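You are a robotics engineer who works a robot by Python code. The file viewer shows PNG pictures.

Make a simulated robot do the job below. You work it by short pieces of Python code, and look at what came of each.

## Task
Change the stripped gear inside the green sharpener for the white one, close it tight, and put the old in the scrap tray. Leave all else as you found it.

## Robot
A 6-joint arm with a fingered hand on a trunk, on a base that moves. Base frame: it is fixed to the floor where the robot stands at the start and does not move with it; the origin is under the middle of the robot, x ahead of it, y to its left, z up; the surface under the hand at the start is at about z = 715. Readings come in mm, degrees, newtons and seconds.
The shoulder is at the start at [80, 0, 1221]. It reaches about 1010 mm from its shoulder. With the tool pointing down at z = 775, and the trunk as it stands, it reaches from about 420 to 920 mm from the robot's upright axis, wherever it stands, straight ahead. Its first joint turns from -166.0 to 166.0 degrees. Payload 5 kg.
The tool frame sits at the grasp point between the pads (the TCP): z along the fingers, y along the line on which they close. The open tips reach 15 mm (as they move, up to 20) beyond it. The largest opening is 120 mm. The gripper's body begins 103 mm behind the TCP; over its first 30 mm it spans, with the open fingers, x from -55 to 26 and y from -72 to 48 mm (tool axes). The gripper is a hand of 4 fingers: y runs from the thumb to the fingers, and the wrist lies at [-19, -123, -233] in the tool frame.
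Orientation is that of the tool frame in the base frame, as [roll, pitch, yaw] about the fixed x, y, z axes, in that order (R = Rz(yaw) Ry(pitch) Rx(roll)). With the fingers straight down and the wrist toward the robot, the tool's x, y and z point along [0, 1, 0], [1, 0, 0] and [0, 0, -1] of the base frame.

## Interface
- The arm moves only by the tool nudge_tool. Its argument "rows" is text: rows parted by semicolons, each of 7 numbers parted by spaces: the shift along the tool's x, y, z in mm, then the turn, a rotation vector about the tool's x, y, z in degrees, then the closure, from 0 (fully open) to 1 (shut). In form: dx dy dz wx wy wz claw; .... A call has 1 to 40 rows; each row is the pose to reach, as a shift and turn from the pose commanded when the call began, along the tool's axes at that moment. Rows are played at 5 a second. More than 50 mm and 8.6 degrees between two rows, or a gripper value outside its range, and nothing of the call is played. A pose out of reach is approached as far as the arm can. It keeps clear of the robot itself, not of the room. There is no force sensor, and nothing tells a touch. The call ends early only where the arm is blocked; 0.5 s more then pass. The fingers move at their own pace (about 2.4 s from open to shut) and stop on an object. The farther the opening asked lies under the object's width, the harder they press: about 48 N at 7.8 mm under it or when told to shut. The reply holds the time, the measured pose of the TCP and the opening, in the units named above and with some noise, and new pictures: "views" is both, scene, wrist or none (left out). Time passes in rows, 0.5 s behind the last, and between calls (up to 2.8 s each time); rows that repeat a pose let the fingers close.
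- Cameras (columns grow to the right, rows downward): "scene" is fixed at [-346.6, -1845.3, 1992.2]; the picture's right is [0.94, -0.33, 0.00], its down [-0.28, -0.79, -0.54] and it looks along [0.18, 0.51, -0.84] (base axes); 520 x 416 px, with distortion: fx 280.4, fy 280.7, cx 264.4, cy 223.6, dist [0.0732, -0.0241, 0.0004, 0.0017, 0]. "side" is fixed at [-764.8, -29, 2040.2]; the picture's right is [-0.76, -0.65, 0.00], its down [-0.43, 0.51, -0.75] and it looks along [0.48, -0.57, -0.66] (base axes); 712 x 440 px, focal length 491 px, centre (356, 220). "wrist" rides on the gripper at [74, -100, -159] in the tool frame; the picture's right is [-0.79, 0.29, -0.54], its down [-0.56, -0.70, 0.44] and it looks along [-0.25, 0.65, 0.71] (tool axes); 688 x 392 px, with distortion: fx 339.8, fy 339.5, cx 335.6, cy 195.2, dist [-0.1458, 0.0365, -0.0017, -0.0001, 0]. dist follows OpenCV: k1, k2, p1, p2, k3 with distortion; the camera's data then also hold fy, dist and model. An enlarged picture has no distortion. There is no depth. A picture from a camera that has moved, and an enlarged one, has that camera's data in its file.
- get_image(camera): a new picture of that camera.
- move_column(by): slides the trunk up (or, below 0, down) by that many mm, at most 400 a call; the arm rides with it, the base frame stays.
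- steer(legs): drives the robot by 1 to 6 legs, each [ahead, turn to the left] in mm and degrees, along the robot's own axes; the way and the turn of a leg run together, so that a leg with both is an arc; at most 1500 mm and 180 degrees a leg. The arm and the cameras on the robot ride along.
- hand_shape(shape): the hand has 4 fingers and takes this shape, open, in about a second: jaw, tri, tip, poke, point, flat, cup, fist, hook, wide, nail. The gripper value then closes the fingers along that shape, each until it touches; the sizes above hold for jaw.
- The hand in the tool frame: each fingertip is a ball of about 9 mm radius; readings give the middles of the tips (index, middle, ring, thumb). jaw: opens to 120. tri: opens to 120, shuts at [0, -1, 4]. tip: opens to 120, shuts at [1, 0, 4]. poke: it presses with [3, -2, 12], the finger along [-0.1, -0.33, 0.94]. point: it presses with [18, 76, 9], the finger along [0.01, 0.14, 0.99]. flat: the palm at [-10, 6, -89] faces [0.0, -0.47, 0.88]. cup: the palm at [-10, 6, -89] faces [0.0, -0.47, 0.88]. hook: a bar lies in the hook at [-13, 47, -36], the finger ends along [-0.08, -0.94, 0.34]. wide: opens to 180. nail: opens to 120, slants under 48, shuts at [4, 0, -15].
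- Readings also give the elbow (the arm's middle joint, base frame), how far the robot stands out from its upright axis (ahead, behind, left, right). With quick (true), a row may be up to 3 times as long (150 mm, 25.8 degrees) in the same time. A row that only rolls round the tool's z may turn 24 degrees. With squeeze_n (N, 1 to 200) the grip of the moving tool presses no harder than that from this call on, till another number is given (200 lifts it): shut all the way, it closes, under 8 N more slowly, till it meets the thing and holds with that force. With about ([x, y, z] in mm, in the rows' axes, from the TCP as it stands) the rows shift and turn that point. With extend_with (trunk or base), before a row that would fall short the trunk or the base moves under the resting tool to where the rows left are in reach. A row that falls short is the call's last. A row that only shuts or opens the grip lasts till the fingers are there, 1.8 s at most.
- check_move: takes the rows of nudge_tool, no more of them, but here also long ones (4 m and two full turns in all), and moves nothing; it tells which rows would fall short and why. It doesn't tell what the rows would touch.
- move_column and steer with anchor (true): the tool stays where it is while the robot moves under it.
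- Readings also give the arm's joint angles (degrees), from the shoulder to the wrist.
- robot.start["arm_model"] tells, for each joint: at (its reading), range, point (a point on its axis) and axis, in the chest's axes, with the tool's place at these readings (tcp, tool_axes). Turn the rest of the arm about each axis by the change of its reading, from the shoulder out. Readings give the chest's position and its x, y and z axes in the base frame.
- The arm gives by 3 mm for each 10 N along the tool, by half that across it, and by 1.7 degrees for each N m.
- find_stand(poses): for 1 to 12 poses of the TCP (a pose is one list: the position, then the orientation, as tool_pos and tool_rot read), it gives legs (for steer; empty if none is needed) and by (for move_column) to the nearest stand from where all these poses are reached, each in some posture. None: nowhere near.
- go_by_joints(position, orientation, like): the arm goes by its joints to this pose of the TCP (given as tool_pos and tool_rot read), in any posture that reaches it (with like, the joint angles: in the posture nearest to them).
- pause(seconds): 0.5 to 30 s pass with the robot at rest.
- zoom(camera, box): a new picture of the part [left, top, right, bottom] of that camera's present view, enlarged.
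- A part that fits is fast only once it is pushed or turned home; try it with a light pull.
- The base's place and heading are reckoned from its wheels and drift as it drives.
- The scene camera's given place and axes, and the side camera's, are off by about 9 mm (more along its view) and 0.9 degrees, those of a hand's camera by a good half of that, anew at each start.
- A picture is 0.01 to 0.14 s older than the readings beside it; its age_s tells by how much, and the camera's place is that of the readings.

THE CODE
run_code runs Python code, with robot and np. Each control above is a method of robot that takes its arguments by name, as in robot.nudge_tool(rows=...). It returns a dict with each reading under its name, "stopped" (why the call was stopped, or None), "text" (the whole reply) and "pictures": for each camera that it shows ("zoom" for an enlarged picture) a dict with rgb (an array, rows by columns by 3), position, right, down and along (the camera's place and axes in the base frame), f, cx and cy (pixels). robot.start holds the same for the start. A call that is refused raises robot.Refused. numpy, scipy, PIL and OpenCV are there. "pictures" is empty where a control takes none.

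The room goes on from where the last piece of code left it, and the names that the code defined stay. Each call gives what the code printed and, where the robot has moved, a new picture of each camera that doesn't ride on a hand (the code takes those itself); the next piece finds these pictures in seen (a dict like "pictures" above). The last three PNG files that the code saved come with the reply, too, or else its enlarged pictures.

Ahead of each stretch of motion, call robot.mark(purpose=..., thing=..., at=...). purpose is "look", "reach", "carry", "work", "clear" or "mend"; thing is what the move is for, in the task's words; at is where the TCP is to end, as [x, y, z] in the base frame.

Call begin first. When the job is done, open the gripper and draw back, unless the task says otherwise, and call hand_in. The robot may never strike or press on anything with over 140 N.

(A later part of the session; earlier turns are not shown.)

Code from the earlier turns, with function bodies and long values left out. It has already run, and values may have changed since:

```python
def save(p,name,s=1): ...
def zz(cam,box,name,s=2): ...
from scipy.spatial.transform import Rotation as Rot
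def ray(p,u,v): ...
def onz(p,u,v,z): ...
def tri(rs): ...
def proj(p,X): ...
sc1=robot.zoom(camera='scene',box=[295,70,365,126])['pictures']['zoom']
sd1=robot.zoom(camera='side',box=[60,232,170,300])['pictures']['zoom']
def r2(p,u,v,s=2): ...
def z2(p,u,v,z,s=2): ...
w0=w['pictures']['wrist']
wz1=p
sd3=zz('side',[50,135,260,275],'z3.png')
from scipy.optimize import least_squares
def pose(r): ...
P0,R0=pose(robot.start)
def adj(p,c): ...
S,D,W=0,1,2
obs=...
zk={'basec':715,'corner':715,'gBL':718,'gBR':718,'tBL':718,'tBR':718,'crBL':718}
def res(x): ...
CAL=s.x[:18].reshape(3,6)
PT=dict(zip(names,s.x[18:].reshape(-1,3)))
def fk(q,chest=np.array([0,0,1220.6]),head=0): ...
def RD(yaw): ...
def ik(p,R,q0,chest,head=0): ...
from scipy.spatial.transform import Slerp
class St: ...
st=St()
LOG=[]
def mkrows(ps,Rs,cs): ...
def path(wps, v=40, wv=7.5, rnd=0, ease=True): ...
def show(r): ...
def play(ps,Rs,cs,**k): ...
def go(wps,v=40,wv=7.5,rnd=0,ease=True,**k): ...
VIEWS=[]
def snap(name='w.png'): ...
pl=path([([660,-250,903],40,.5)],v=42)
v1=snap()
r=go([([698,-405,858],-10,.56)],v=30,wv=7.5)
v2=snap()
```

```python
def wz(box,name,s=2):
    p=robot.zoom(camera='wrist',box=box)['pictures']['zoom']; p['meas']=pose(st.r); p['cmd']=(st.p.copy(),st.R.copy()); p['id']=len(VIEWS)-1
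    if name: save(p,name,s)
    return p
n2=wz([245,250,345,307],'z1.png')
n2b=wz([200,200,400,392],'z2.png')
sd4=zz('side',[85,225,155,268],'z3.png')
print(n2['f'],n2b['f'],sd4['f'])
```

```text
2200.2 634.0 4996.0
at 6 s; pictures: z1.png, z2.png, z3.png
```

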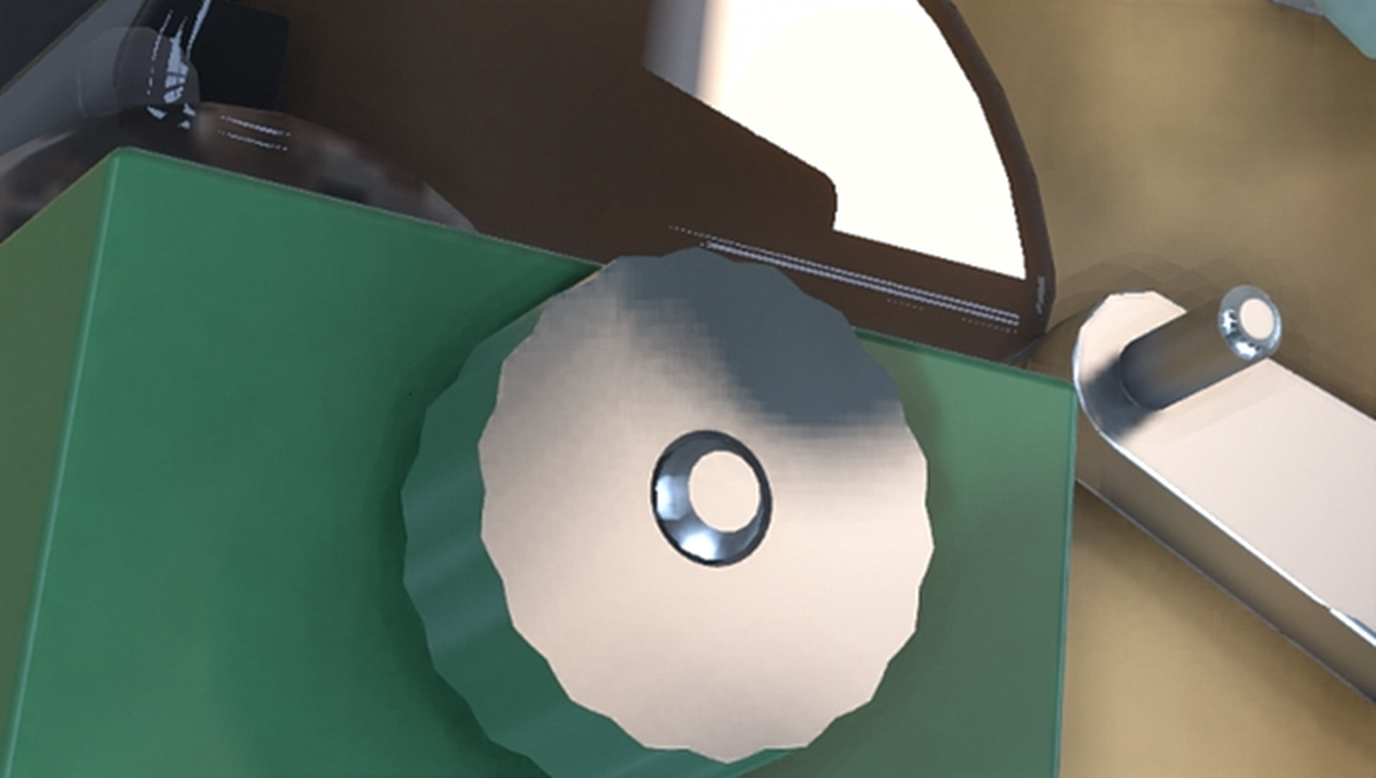

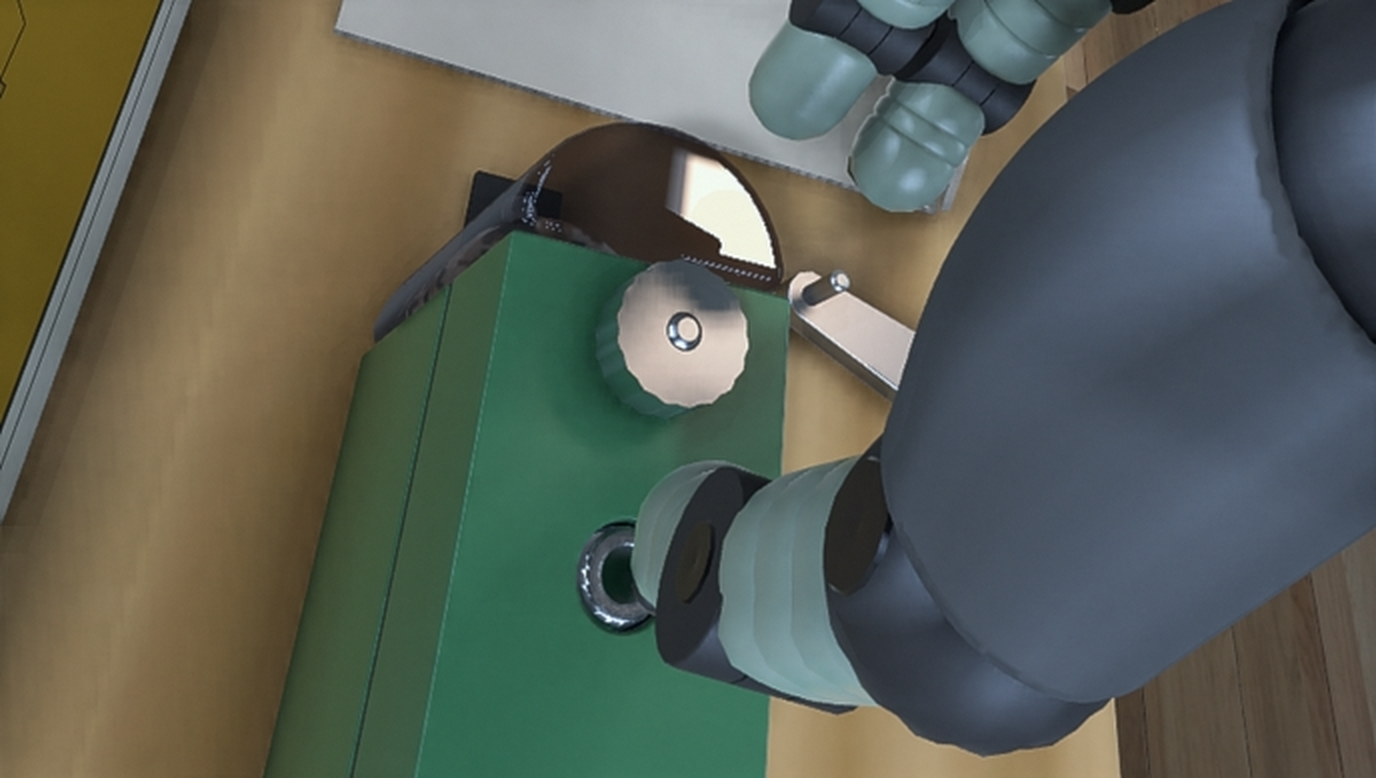

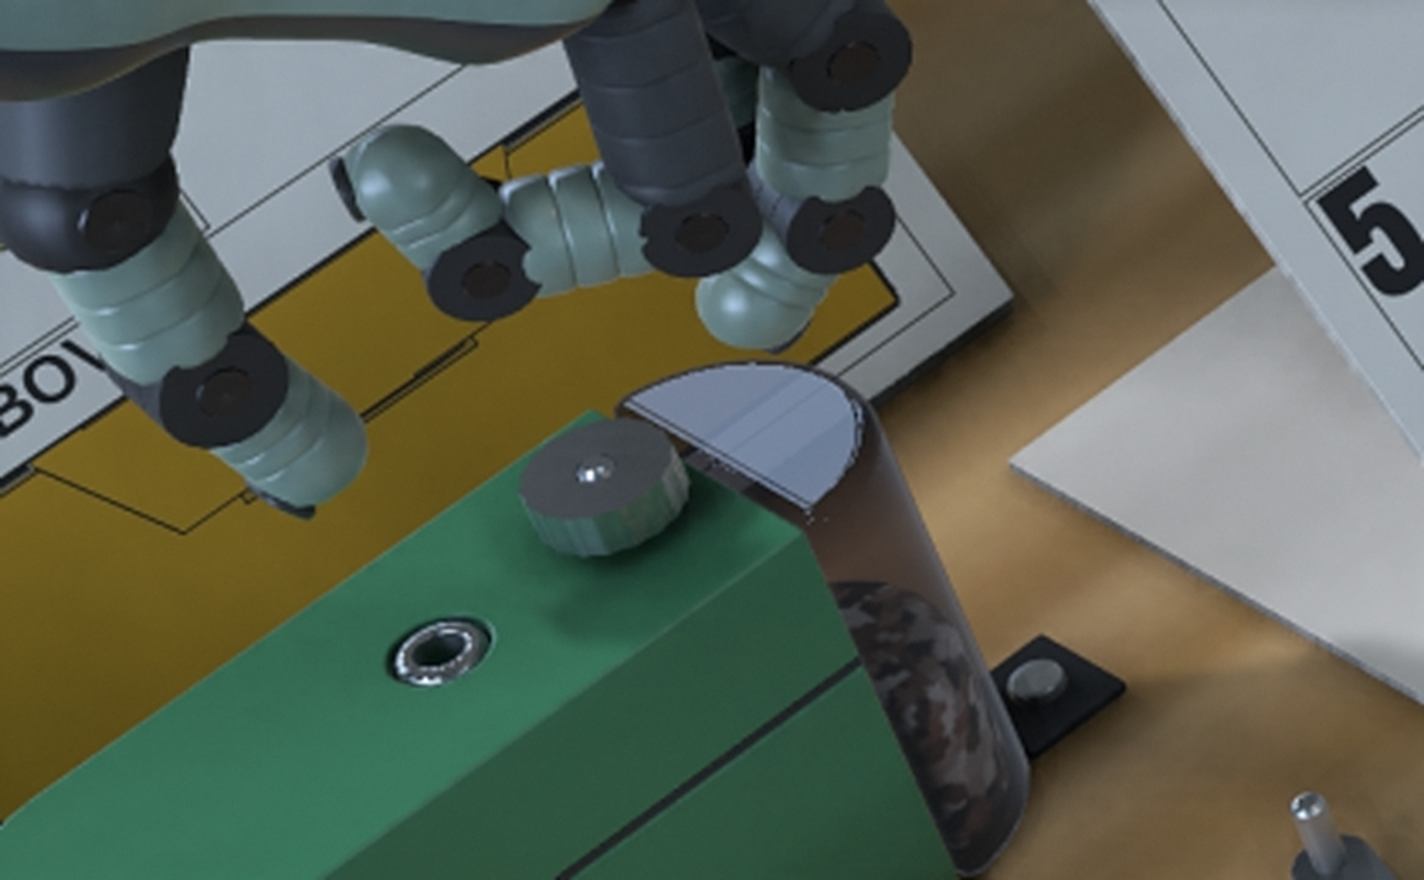

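```python
def add(n,*o): obs.setdefault(n,[]).extend(o)
wz1['id']=0
for k in ['thumb','index','middle','ringf']: obs[k+'0']=obs.pop(k)
tipsk={'index0':(0,0),'middle0':(0,1),'ringf0':(0,2),'thumb0':(0,3)}
w0['r']=robot.start
obs['thumb0']=[]; obs.pop('thumb0'); tipsk.pop('thumb0'); obs.pop('corner'); zk.pop('corner')
add('stud',(W,n2,724,491),(D,sd4,594,469),(S,sc1,696,466)); obs.pop('nut')
add('lidc',(W,n2,1077,383),(D,sd4,806,531)); add('lidc2',(W,n2,118,149),(D,sd4,592,410))
add('cpin',(W,n2,1257,320),(D,sd4,1306,803))
add('hole',(W,n2b,620,576),(D,sd4,439,652))
add('footL',(W,n2b,336,32),(D,sd4,1011,463))
add('cBR',(W,v2,359,341),(D,sd4,1013,297))
add('cpic',(W,v2,336,356),(D,sd4,899,300))
add('cpic2',(W,v2,284,254),(W,v1,716,250),(D,sd1,836,0)); obs['cpic2'].pop()
add('cpic3',(W,v2,125,628),(W,v1,577,322),(D,sd4,184,533))
add('cpic3',) 
obs['cpic3']=[(W,v2,188,607),(W,v1,577,322),(D,sd4,184,533)]
add('ynut',(W,v2,343,163),(W,v1,756,269))
add('screwL',(W,v1,483,600),(D,sd1,401,772))
add('cBL',(W,v1,56,590),(S,sc1,450,279))
add('ringg',(W,v1,198,633),(S,sc1,423,315))
add('box7',(W,v2,48,372),(W,v1,638,176),(D,sd3,283,580))
add('thumb2',(D,sd4,312,458)); add('middle2',(D,sd4,750,302),(W,n2b,900,162)); add('ring2',(D,sd4,404,178)); add('index2',(W,n2b,797,90))
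add('index1',(W,v1,651,452)); add('middle1',(W,v1,707,485))
tipsk.update({'thumb2':(2,3),'middle2':(2,1),'ring2':(2,2),'index2':(2,0),'index1':(1,0),'middle1':(1,1)})
def vadj(p,c,d):
    q=adj(p,c); P=VIEWS[p['id']]['meas'][0]; Rd=Rot.from_rotvec(np.radians(d[3:])).as_matrix()
    q['position']=P+d[:3]+Rd@(q['position']-P)
    for k in('right','down','along'): q[k]=Rd@q[k]
    return q
VD={}
def cam(p,c=None):
    if c is None: c=W if 'id' in p else (S if p['position'][1]<-1000 else D)
    return vadj(p,CAL[W],VD.get(p['id'],np.zeros(6))) if c==W else adj(p,CAL[c])
def BA(verbose=True):
    global CAL,PT,VD
    names=list(obs); vids=sorted({p['id'] for n in names for c,p,u,v in obs[n] if c==W}|{a for a,b in tipsk.values()}); nv=len(vids)
    def tipw(n,V):
        i,k=tipsk[n];P,R=VIEWS[i]['meas'];d=V[vids.index(i)]
        return P+d[:3]+Rot.from_rotvec(np.radians(d[3:])).as_matrix()@R@np.array(VIEWS[i]['r']['fingertips'][k])
    X0=[tipw(n,np.zeros((nv,6))) if n in tipsk else tri([r2(cam(p,c),u,v) for c,p,u,v in obs[n]])[0] for n in names]
    def res(x):
        C=x[:18].reshape(3,6);V=x[18:18+6*nv].reshape(-1,6);X=x[18+6*nv:].reshape(-1,3);r=[];cache={}
        for i,n in enumerate(names):
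            for c,p,u,v in obs[n]:
                if id(p) not in cache: cache[id(p)]=vadj(p,C[c],V[vids.index(p['id'])]) if c==W else adj(p,C[c])
                sg=(0.7 if p['f']<1000 else 1.) if n not in tipsk else 1.5
                r+=list((proj(cache[id(p)],X[i])[0]-[(u+.5)/2-.5,(v+.5)/2-.5])/sg)
            if n in tipsk: r+=list((X[i]-tipw(n,V))/.5)
            if n in zk: r.append((X[i][2]-zk[n])/4)
        for c,k in zip(C,[1,1,.55]): r+=list(c[:3]/(6*k))+list(c[3:]/(.6*k))
        for d in V: r+=list(d[:3]/.4)+list(d[3:]/.1)
        return np.array(r)
    s=least_squares(res,np.r_[CAL.ravel(),np.zeros(6*nv),np.ravel(X0)],loss='soft_l1',max_nfev=40)
    CAL=s.x[:18].reshape(3,6);VD=dict(zip(vids,s.x[18:18+6*nv].reshape(-1,6)));PT=dict(zip(names,s.x[18+6*nv:].reshape(-1,3)))
    print(np.round(CAL,2).tolist(),round(s.cost,1)); print({k:np.round(v,2).tolist() for k,v in VD.items()})
    if verbose:
        for n in names: print(n,PT[n],[np.round(proj(cam(p,c),PT[n])[0]*2+.5-[u,v],1).tolist() for c,p,u,v in obs[n]])
BA()
```

```text
[[0.77, -5.9, -0.53, -0.65, -0.09, -0.24], [0.59, -0.63, -5.35, 0.1, -0.43, 0.19], [3.97, -3.29, 3.11, 0.6, 0.53, 0.12]] 32.7
{0: [0.01, 0.04, 0.07, 0.0, -0.04, 0.0], 1: [-0.03, -0.12, 0.02, -0.01, -0.01, -0.03], 2: [0.02, 0.05, -0.21, 0.04, 0.01, 0.04]}
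hole [ 695.4 -371.3  808.4] [[0.4, 0.8], [-1.8, 1.4], [0.5, -1.4], [-1.3, 1.0]]
cpin [ 621.8 -472.8  739.1] [[-0.3, -0.9], [-0.2, -1.7], [-0.4, 0.8], [1.9, -0.7]]
chole [ 577.8 -463.6  723.2] [[0.6, -0.7], [0.4, 0.4]]
lidc [ 673.4 -428.2  808.7] [[-3.3, 0.2], [-0.0, 0.2], [0.0, -0.5], [-0.9, 0.6]]
basec [ 674.2 -427.7  716.4] [[-1.2, 1.9], [-0.8, -0.8]]
cutter [ 620.6 -185.3  829.8] [[1.7, -2.4], [0.7, 1.0]]
gTL [ 725.7 -498.   980.1] [[-0.2, 0.2], [-0.2, -0.3]]
gTR [ 783.  -915.2  981. ] [[0.2, -0.2], [0.2, 0.3]]
gBL [ 579.4 -519.4  719.5] [[1.3, -1.0], [1.1, 1.7]]
gBR [ 636.2 -934.   721.5] [[-0.7, 1.5], [-1.5, -0.9]]
cTR [ 952.6 -495.5  981.8] [[-0.3, 0.4], [-0.3, -0.5]]
tBL [  961.8 -1112.1   718. ] [[0.9, -1.1], [1.3, 2.0]]
tBR [ 1020.6 -1527.9   718.9] [[0.2, -0.1], [0.2, 0.6]]
pink [  650.7 -1116.4   737.7] [[-0.2, 0.2], [-0.3, -0.4]]
yel [  700.7 -1490.4   735.9] [[-0.1, 0.1], [-0.1, -0.1]]
knob [574.7 184.6 740. ] [[0.5, -0.1], [-0.1, 0.1]]
rbase [626.6 172.8 724.4] [[-2.9, 0.5], [0.3, -0.4]]
ring [680.9 113.3 796.5] [[-1.1, 0.6], [0.2, -0.3]]
redc [647.7 137.5 784.8] [[1.7, -0.7], [-0.3, 0.3]]
crBL [699.7 455.6 718.2] [[0.3, -0.0], [-0.1, 0.1]]
fa [761.8 203.7 771.7] [[-0.3, 0.2], [0.1, -0.1]]
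fa2 [778.2  92.8 771.1] [[-0.3, 0.3], [0.1, -0.1]]
fac [760.5 168.3 760.1] [[-0.3, 0.3], [0.1, -0.1]]
n4 [862.5 111.1 922.5] [[0.0, -0.0], [-0.0, 0.0]]
index0 [651.6 125.5 900.8] [[3.9, -0.5]]
middle0 [652.8 103.3 899.7] [[-0.0, -2.9], [1.2, -0.8]]
ringf0 [654.1  81.6 905. ] [[2.5, 0.3]]
stud [ 699.6 -408.5  823.2] [[-0.2, 0.6], [1.9, -3.1], [0.1, -0.3]]
lidc2 [ 730.5 -419.9  808.9] [[-0.0, 0.1], [0.1, -0.2]]
footL [ 766.5 -492.8  717.6] [[0.1, -0.2], [-0.2, 0.3]]
cBR [ 804.1 -516.7  720.7] [[-0.1, 0.5], [0.1, -0.4]]
cpic [ 809.3 -498.6  729.7] [[0.1, -0.5], [-0.2, 0.4]]
cpic2 [ 840.  -494.3  787.8] [[-0.2, 0.1], [0.4, 0.2]]
cpic3 [ 809.4 -369.   766.2] [[0.5, 0.4], [-1.9, -1.2], [0.5, -0.4]]
ynut [ 858.2 -610.5  728.1] [[-0.0, 0.0], [0.1, 0.0]]
screwL [ 680.6 -273.   721.2] [[0.6, -0.4], [-0.3, 0.6]]
cBL [ 746.3 -100.5  717.3] [[0.0, -0.5], [-1.5, 0.0]]
ringg [ 708.5 -145.4  733.1] [[-0.1, 0.5], [1.7, 0.0]]
box7 [ 855.5 -393.4  841.4] [[-0.5, 0.1], [1.0, 1.4], [0.2, -0.5]]
thumb2 [ 703.6 -368.8  853.4] [[-3.6, -4.2]]
middle2 [ 681.1 -437.6  852.7] [[0.5, 0.5], [-6.8, 3.2]]
ring2 [ 667.  -391.9  922.6] [[0.8, 2.8]]
index2 [ 702.7 -442.8  852.4] [[-2.5, 1.7]]
index1 [ 690.6 -271.9  898.9] [[5.3, -1.5]]
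middle1 [ 675.  -286.1  899.8] [[2.3, -3.0]]
at 6 s; pictures: none, as the robot has not moved
```

```python
def circ(P):
    P=np.array(P)[:,:2];A=np.c_[2*P,np.ones(len(P))];s=np.linalg.lstsq(A,(P**2).sum(1),rcond=None)[0]
    r=np.sqrt(s[2]+s[0]**2+s[1]**2);return s[:2],r,np.linalg.norm(P-s[:2],axis=1)-r
c=cam(n2)
top=[(697,247),(775,268),(480,443),(483,538),(514,628),(572,700),(645,747),(729,763),(807,747),(873,700),(917,630),(934,545),(927,460),(896,376),(544,307),(615,261)]
bot=[(402,495),(404,583),(431,671),(484,741),(426,408),(476,343)]
for z in [820,821,822]: print(z,circ([z2(c,u,v,z) for u,v in top])[:2])
for z in [808,809,810]: print(z,circ([z2(c,u,v,z) for u,v in bot])[:2])
print(tri([r2(c,402,495),r2(c,402,495)]) if 0 else '')
for z in [821]: print([z2(c,u,v,z) for u,v in [(480,443),(483,538),(514,628),(572,700)]])
for z in [809]: print([z2(c,u,v,z) for u,v in bot[:4]])
print(circ([z2(c,u,v,821) for u,v in [(651,490),(705,430),(772,500),(720,567)]]))
```

```text
820 (array([ 698.7, -409.3]), np.float64(12.970048022484036))
821 (array([ 699.1, -408.8]), np.float64(12.904839244083892))
822 (array([ 699.6, -408.4]), np.float64(12.839630465690439))
808 (array([ 696.9, -410.5]), np.float64(13.835967428033818))
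809 (array([ 697.3, -410.1]), np.float64(13.77036313551211))
810 (array([ 697.7, -409.7]), np.float64(13.704758843011607))

[array([ 711.9, -407.2,  821. ]), array([ 710.5, -402.8,  821. ]), array([ 707.8, -399.2,  821. ]), array([ 704. , -396.9,  821. ])]
[array([ 710.9, -408.1,  809. ]), array([ 709.5, -403.9,  809. ]), array([ 706.9, -400.1,  809. ]), array([ 703.3, -397.7,  809. ])]
(array([ 699.2, -408.8]), np.float64(3.420056960685359), array([-0.,  0., -0.,  0.]))
at 6 s; pictures: none, as the robot has not moved
```

```python
NUT=np.array([699.4,-408.6])
robot.mark(purpose='reach',thing='thumb nut',at=[*NUT,823.5])
r=go([([*NUT,838],-15,.64),([*NUT,823.8],-15,.68)],v=10); v3=snap(None)
n3=wz([265,210,395,300],'z1.png')
c=zz('side',[85,225,155,268],'z3.png')
```

```text
t 7.4 pos [698.6, -408.4, 825.0] rot [-179.6, 0.0, -15.0] open 38.2 stop None | cmd [ 699.4 -408.6  823.8] 0.68
   tips [[11.0, 28.1, 5.2], [-11.5, 28.4, 4.7], [-33.3, -8.0, -65.0], [0.3, -29.0, 4.3]] q [24.3, 54.7, 0.0, 48.8, -36.4, -95.4, 74.5] chest [-0.4, 0.6, 1220.6]
view 3
at 7 s; pictures: scene, side, z1.png, z3.png
```

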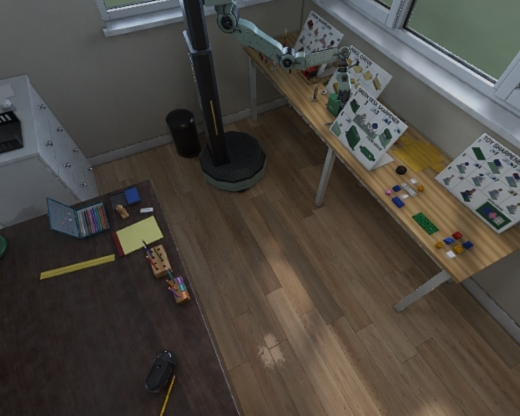

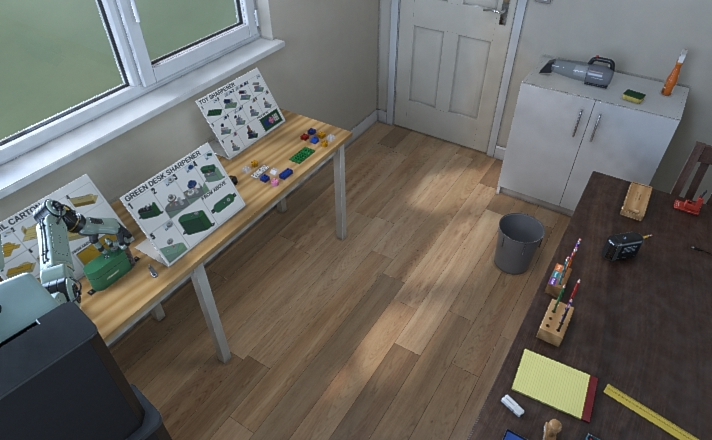

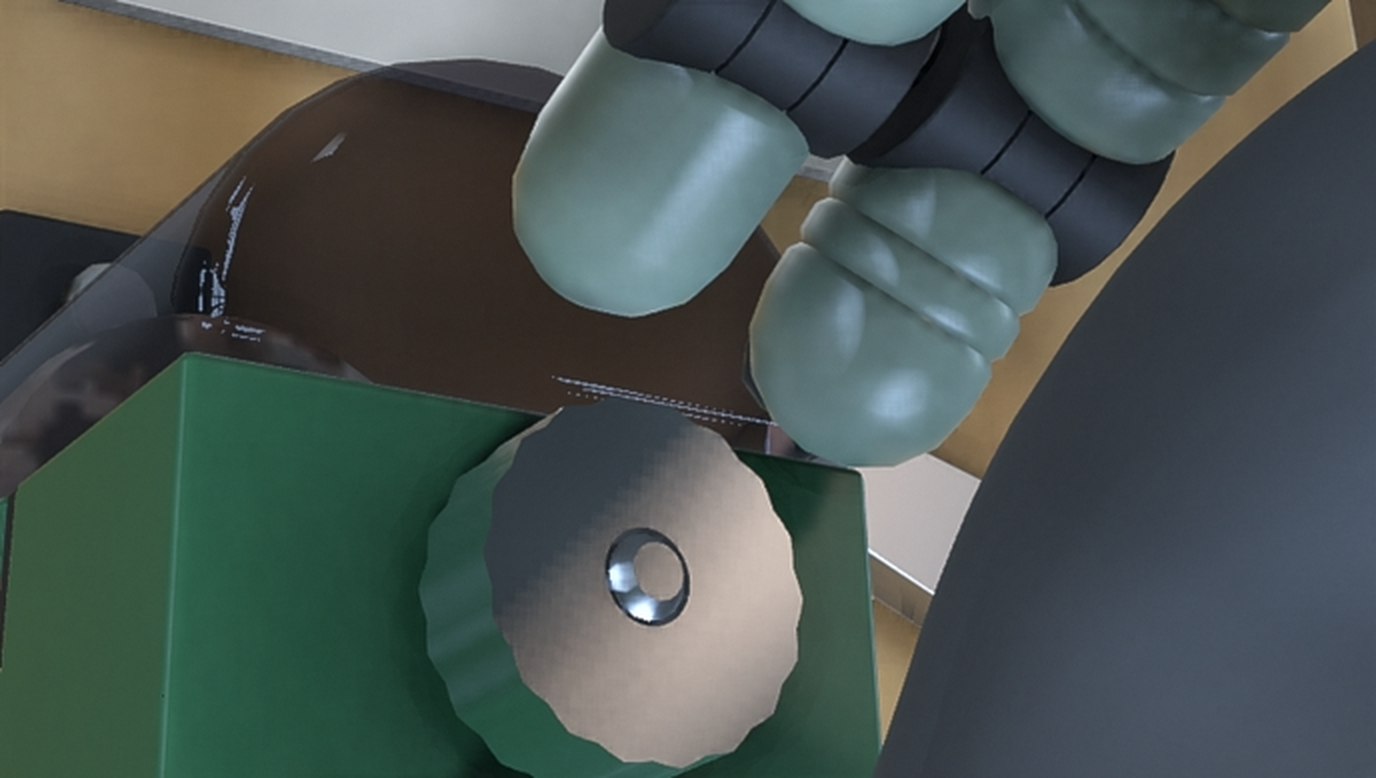

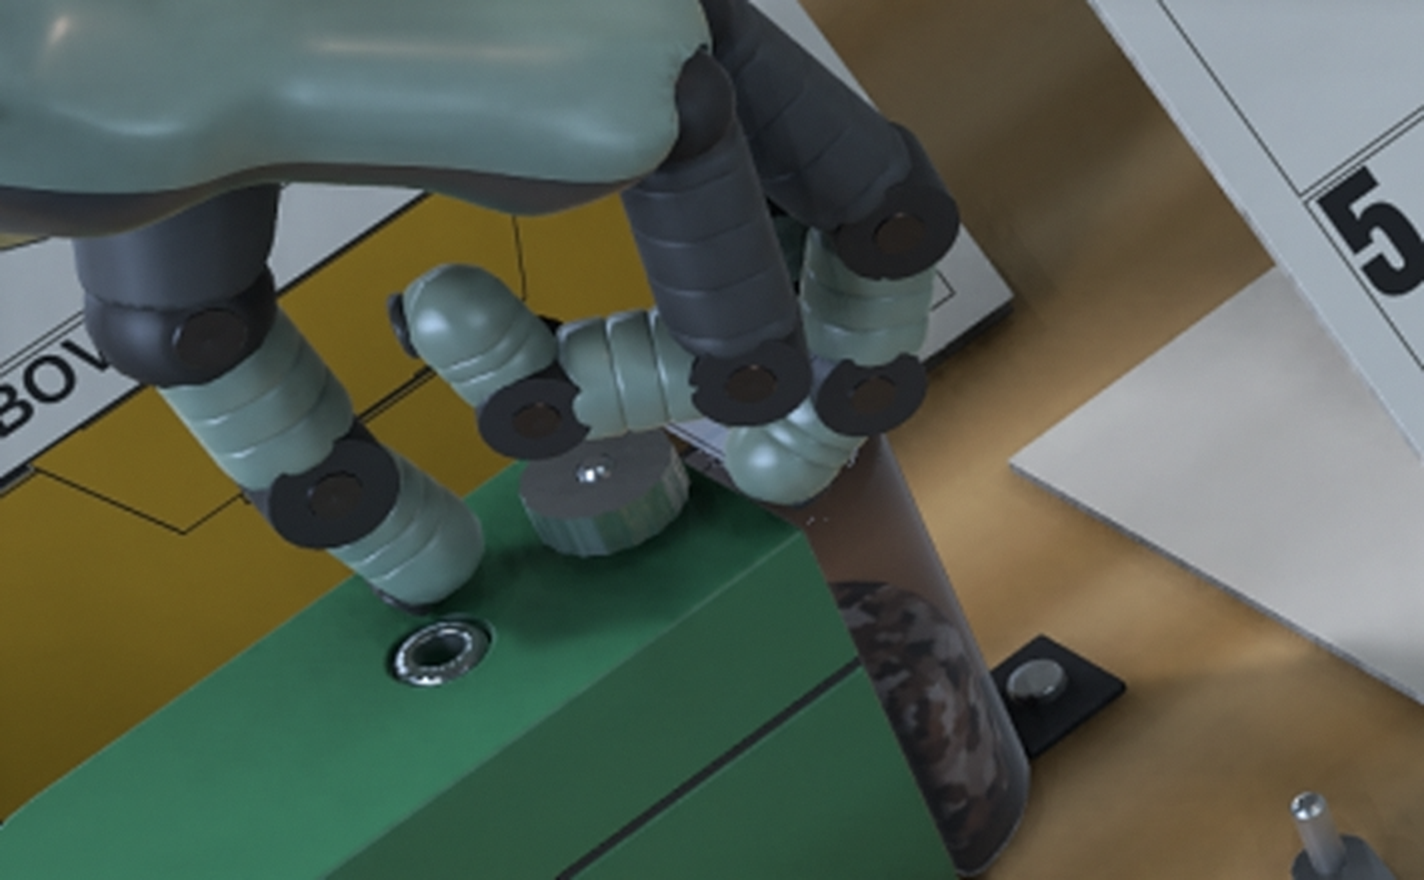

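```python
add('stud',(W,n3,658,569)); add('lidc',(W,n3,862,473)); add('lidc2',(W,n3,186,353))
add('index3',(W,n3,630,203)); add('middle3',(W,n3,866,352),(D,c,781,452)); add('thumb3',(D,c,428,548)); add('ring3',(D,c,459,318))
tipsk.update({'index3':(3,0),'middle3':(3,1),'thumb3':(3,3),'ring3':(3,2)})
BA(False); print(PT['stud'],PT['lidc'],PT['lidc2'])
NUT=PT['stud'][:2].copy()
robot.mark(purpose='work',thing='thumb nut (unscrew)',at=[*NUT,824])
r=play([np.r_[NUT,824]],[RD(-15)],[1.0],squeeze_n=40); v4=snap(None); n4=wz([265,210,395,300],'z1.png')
```

```text
[[0.51, -5.18, 0.73, -0.61, -0.11, -0.17], [1.06, -0.44, -4.17, 0.06, -0.44, 0.27], [5.56, -4.75, 3.28, 0.42, 0.34, 0.12]] 45.0
{0: [0.03, 0.03, 0.08, 0.0, -0.05, -0.01], 1: [-0.1, -0.11, 0.01, -0.01, 0.0, -0.05], 2: [0.07, 0.39, -0.76, 0.06, 0.0, 0.03], 3: [-0.0, -0.26, 0.23, -0.05, 0.01, 0.02]}
[ 699.2 -408.9  823.2] [ 673.  -428.5  808.7] [ 730.2 -420.3  808.7]
t 8.7 pos [699.6, -407.4, 822.8] rot [-179.6, 0.2, -14.8] open 16.1 stop None | cmd [ 699.2 -408.9  824. ] 1.0
   tips [[11.2, 17.5, 3.5], [-11.9, 15.7, 4.3], [-32.4, -7.8, -68.1], [0.1, -17.7, 2.6]] q [24.3, 54.6, 0.0, 48.9, -36.3, -95.4, 74.4] chest [-0.3, 0.9, 1220.6]
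view 4
at 9 s; pictures: scene, side, z1.png
```

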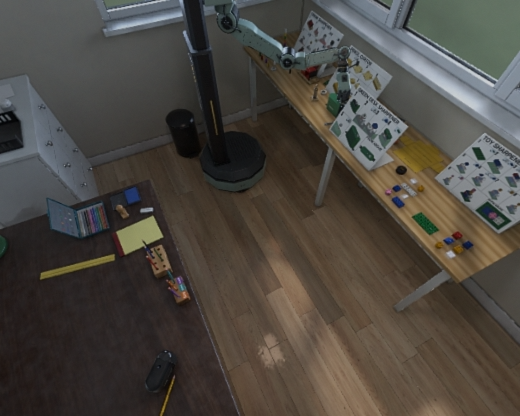

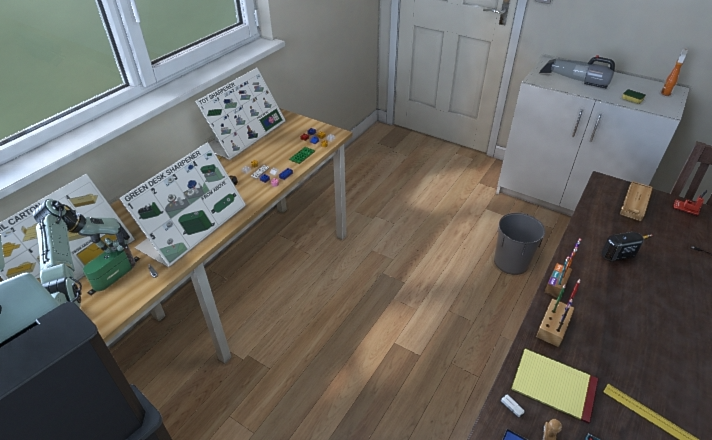

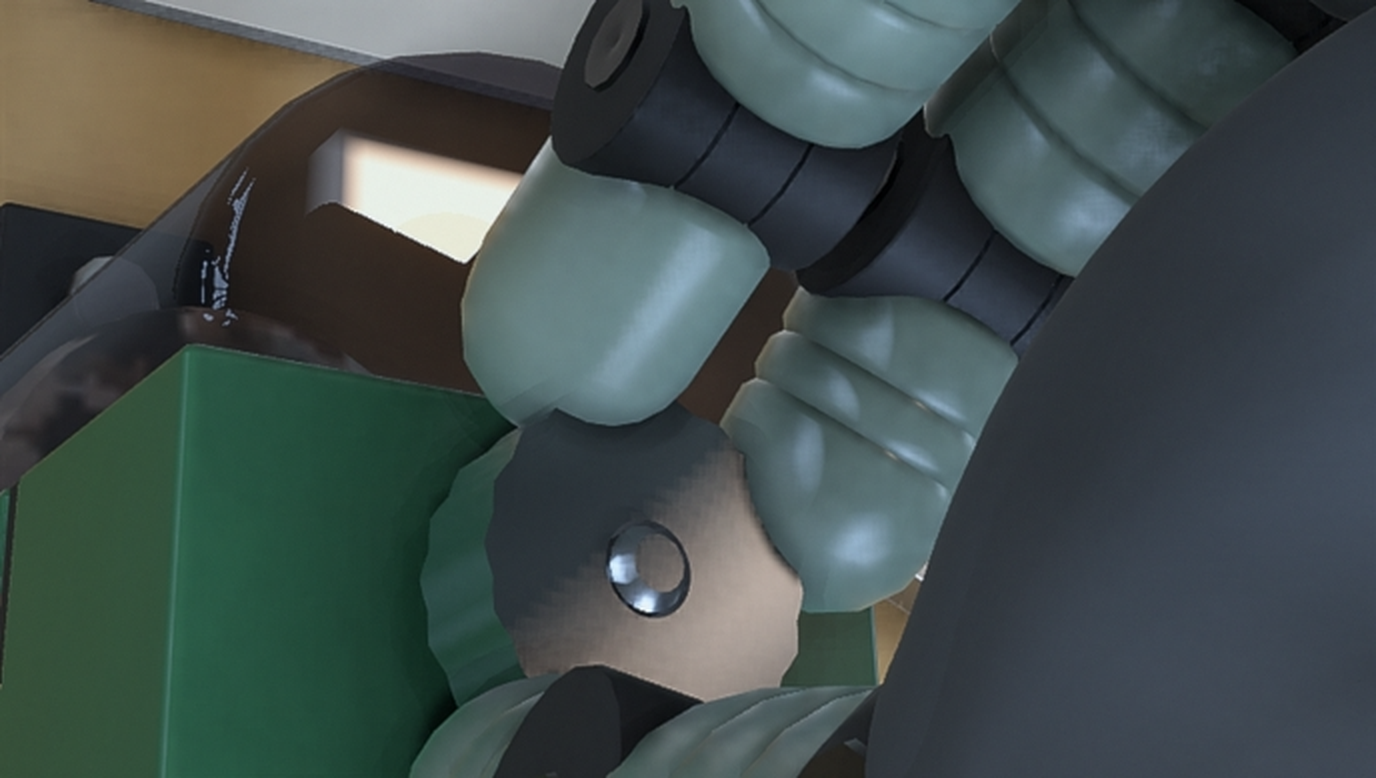

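```python
def roll(y0,y1,z0,z1,c0,c1=None,step=15,xy=None):
    xy=NUT if xy is None else xy
    n=int(np.ceil(abs(y1-y0)/step))+1
    wt=np.ones(n);wt[0]=.5;wt[-1]=.5;s=np.cumsum(wt)/wt.sum()
    return [np.r_[xy,z0+(z1-z0)*t] for t in s],[RD(y0+(y1-y0)*t) for t in s],[c0 if c1 is None else c0+(c1-c0)*t for t in s]
pl=roll(-15,110,824,824,1.0,step=8.3)
r=play(*pl); v5=snap(); n5=wz([265,210,395,300],'z1.png')
b=zz('scene',[290,55,370,119],'z2.png')
```

```text
t 12.8 pos [698.6, -414.3, 824.4] rot [179.9, 0.3, 109.8] open 13.1 stop None | cmd [ 699.2 -408.9  824. ] 1.0
   tips [[3.4, 21.5, 4.5], [-12.8, 6.0, 0.3], [-32.8, -5.7, -77.5], [10.2, -14.6, 3.3]] q [42.9, 54.5, 0.0, 49.1, 32.4, -85.0, -60.3] chest [0.4, -1.5, 1221.0]
view 5
at 13 s; pictures: scene, side, w.png, z1.png, z2.png
```

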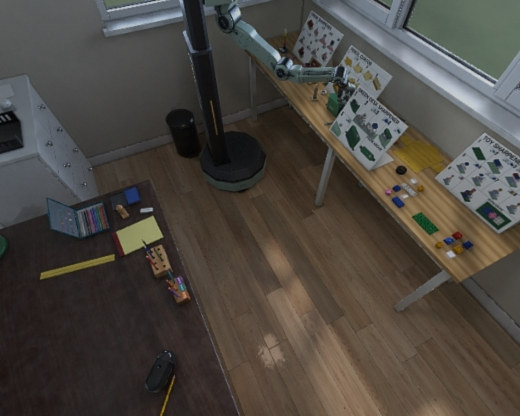

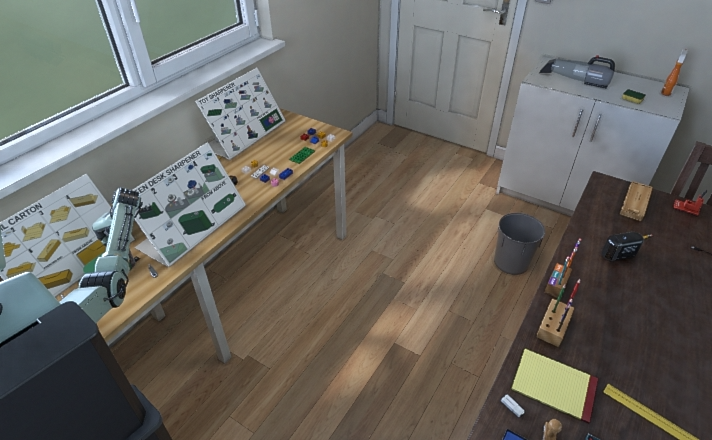

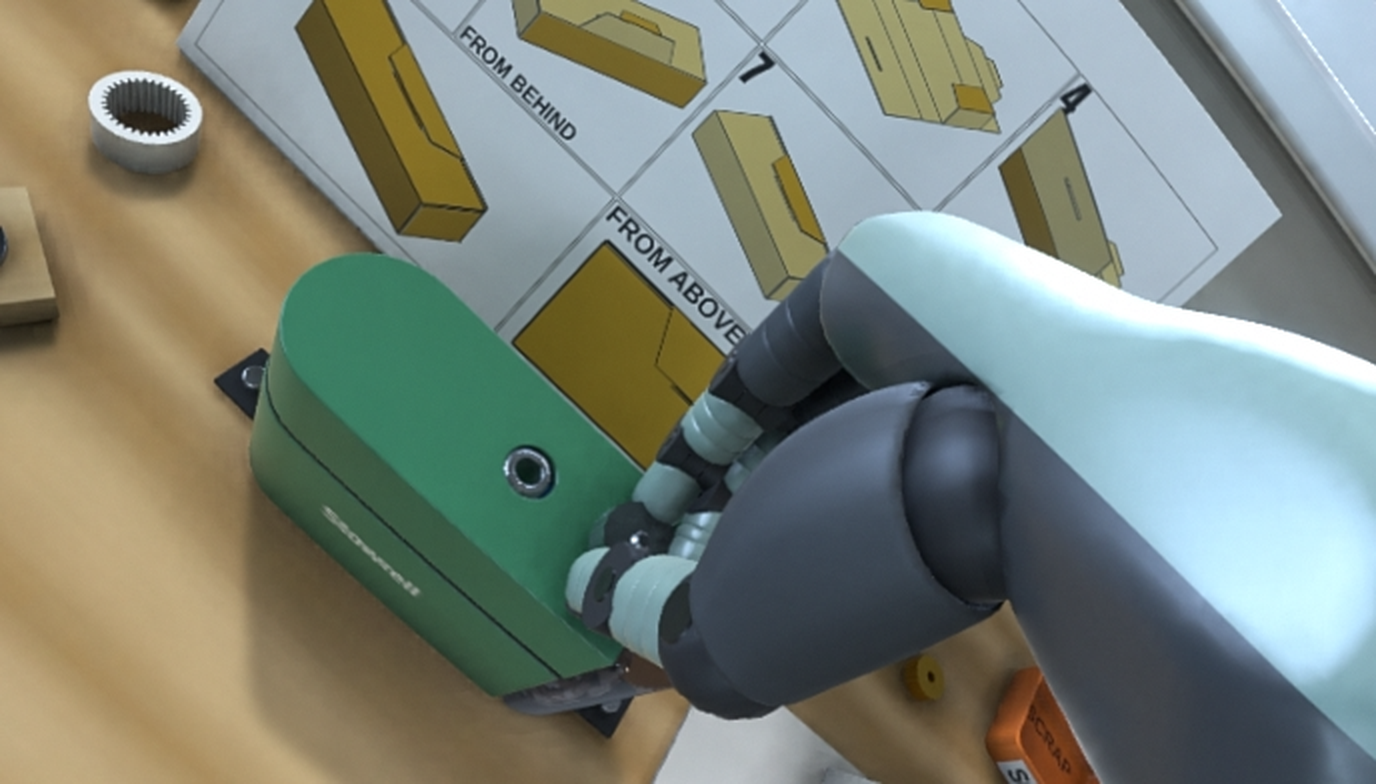

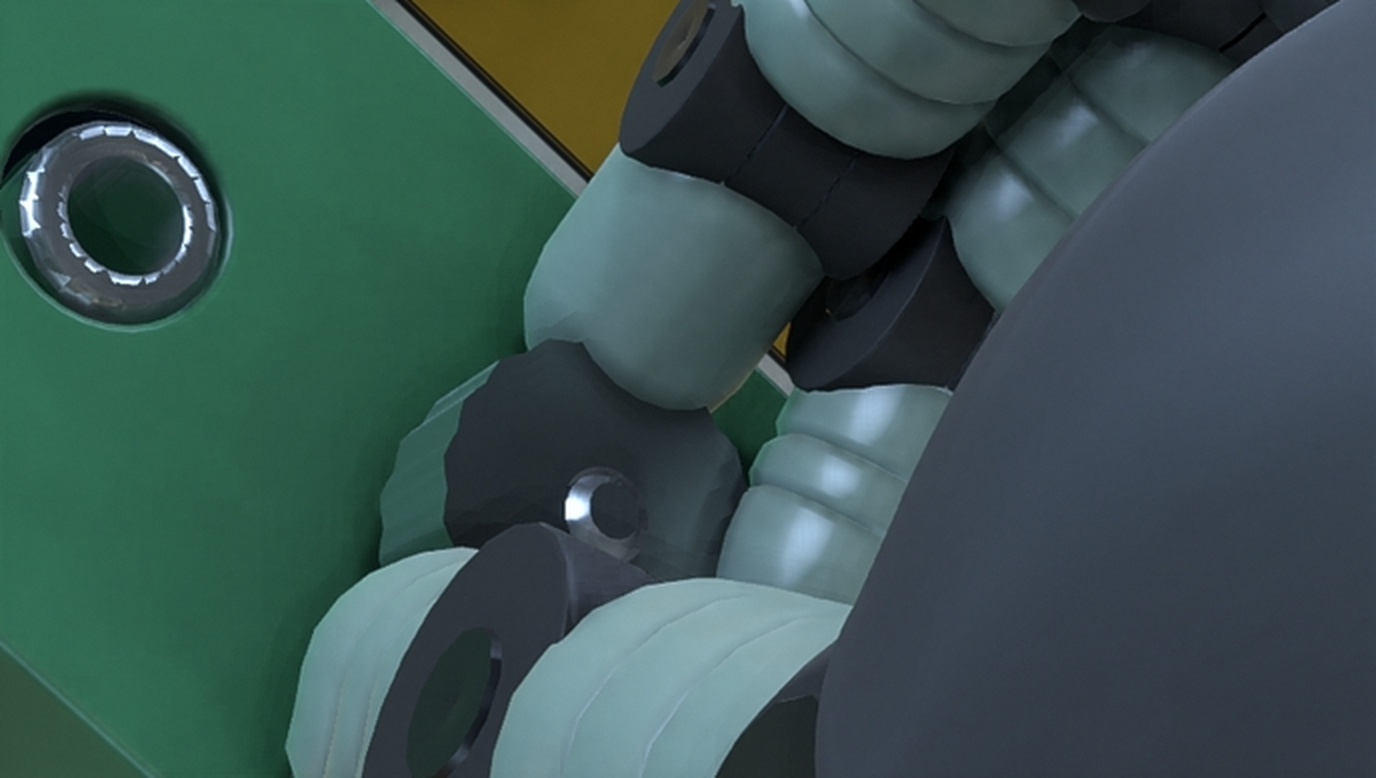

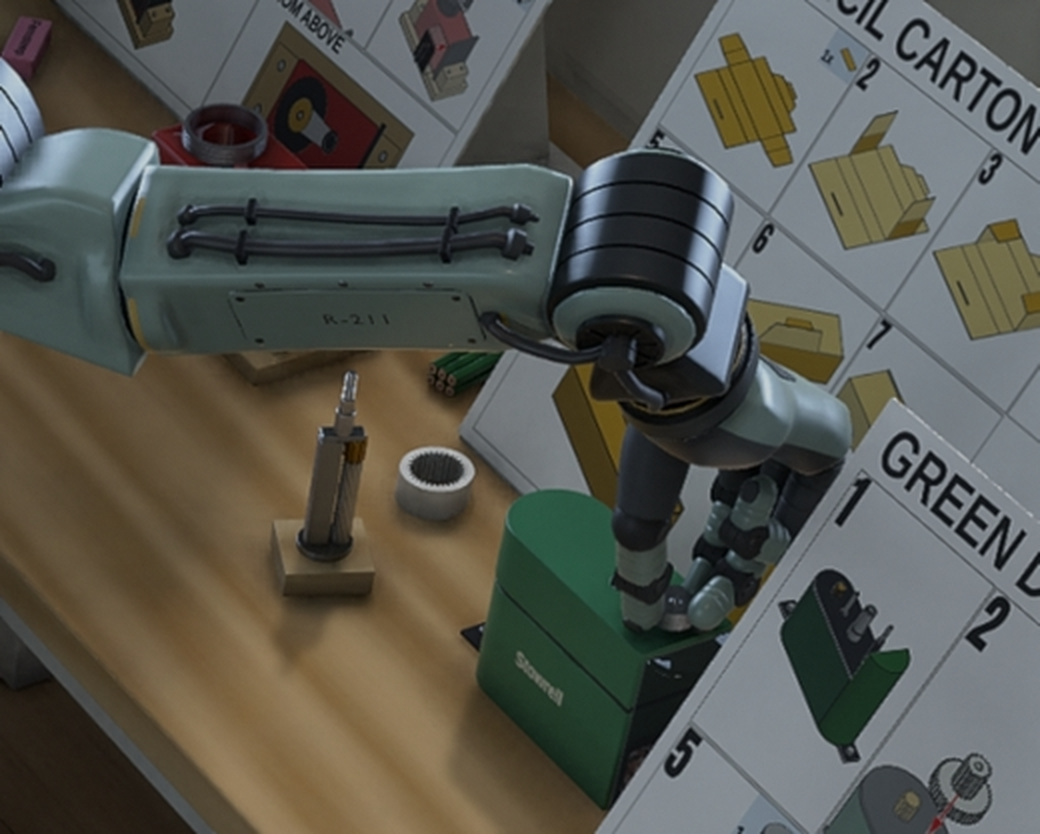

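```python
n5b=wz([285,240,355,290],'z1.png')
add('stud',(W,n5,614,510)); add('hole',(W,n5,124,214)); add('ringg',(W,v5,145,108)); add('cBL',(W,v5,178,42)); add('cTR',(W,v5,1281,215)); add('ynut',(W,v5,931,677)); add('screwL',(W,v5,254,377)); add('basec',(W,v5,497,697))
BA(False); print(PT['stud'])
c=cam(n5)
pts=[z2(c,u,v,821.7) for u,v in [(445,462),(445,520),(465,402),(500,360),(546,339),(737,455)]]
print(circ(pts),[round(np.degrees(np.arctan2(*(p[:2]-PT['stud'][:2])[::-1])),1) for p in pts])
```

```text
[[0.58, -4.36, 0.7, -0.6, -0.08, -0.23], [-0.07, -0.18, -3.53, 0.1, -0.42, 0.24], [4.5, -5.01, 3.34, 0.4, 0.54, 0.11]] 53.0
{0: [0.04, 0.04, 0.09, 0.0, -0.05, 0.01], 1: [-0.07, -0.11, 0.03, -0.01, -0.0, -0.02], 2: [0.19, 0.22, -0.61, 0.06, 0.01, 0.04], 3: [0.01, -0.43, 0.42, -0.05, 0.01, 0.02], 5: [-0.16, 0.16, -0.17, -0.01, -0.01, -0.03]}
[ 699.8 -409.   823.7]
(array([ 700.7, -409.1]), np.float64(12.64918193181235), array([-0. ,  0. , -0.1,  0. ,  0. , -0. ])) [np.float64(121.9), np.float64(140.9), np.float64(99.8), np.float64(79.4), np.float64(60.2), np.float64(-19.0)]
at 13 s; pictures: z1.png
```

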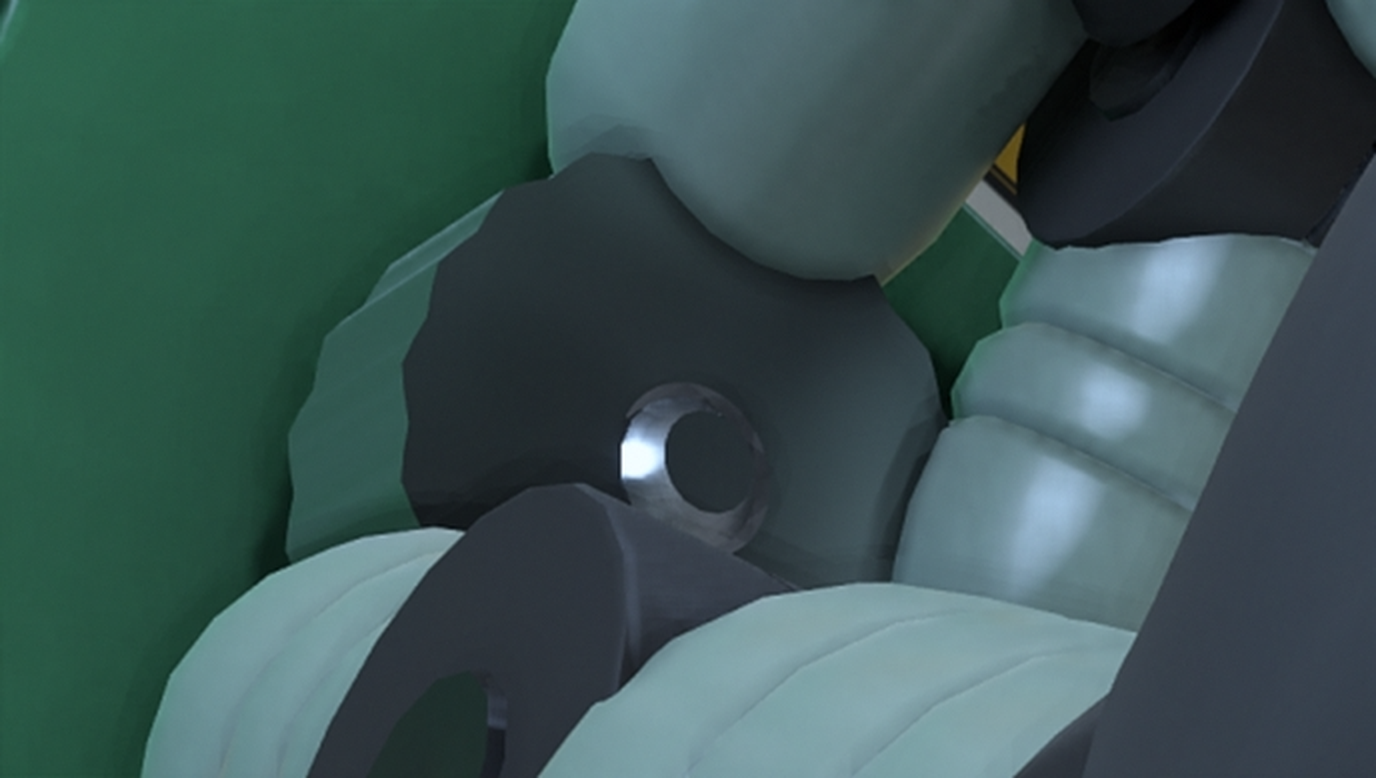

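```python
a=roll(110,-15,824,824,.68,step=20)
r=play([np.r_[NUT,824]]+a[0],[RD(110)]+a[1],[.68]+a[2]); v6=snap(None); n6=wz([265,210,395,300],'z1.png')
n6b=wz([295,250,355,300],'z2.png')
sd6=zz('side',[85,225,155,268],'z3.png')
```

```text
t 16.7 pos [699.0, -408.7, 823.6] rot [-179.9, 0.0, -15.0] open 39.6 stop None | cmd [ 699.2 -408.9  824. ] 0.68
   tips [[12.0, 27.9, 5.0], [-11.3, 28.0, 5.0], [-33.2, -8.3, -65.9], [0.3, -29.2, 2.8]] q [24.3, 54.3, 0.0, 49.5, -36.5, -95.5, 74.4] chest [0.2, -0.1, 1220.8]
view 6
at 17 s; pictures: scene, side, z1.png, z2.png, z3.png
```

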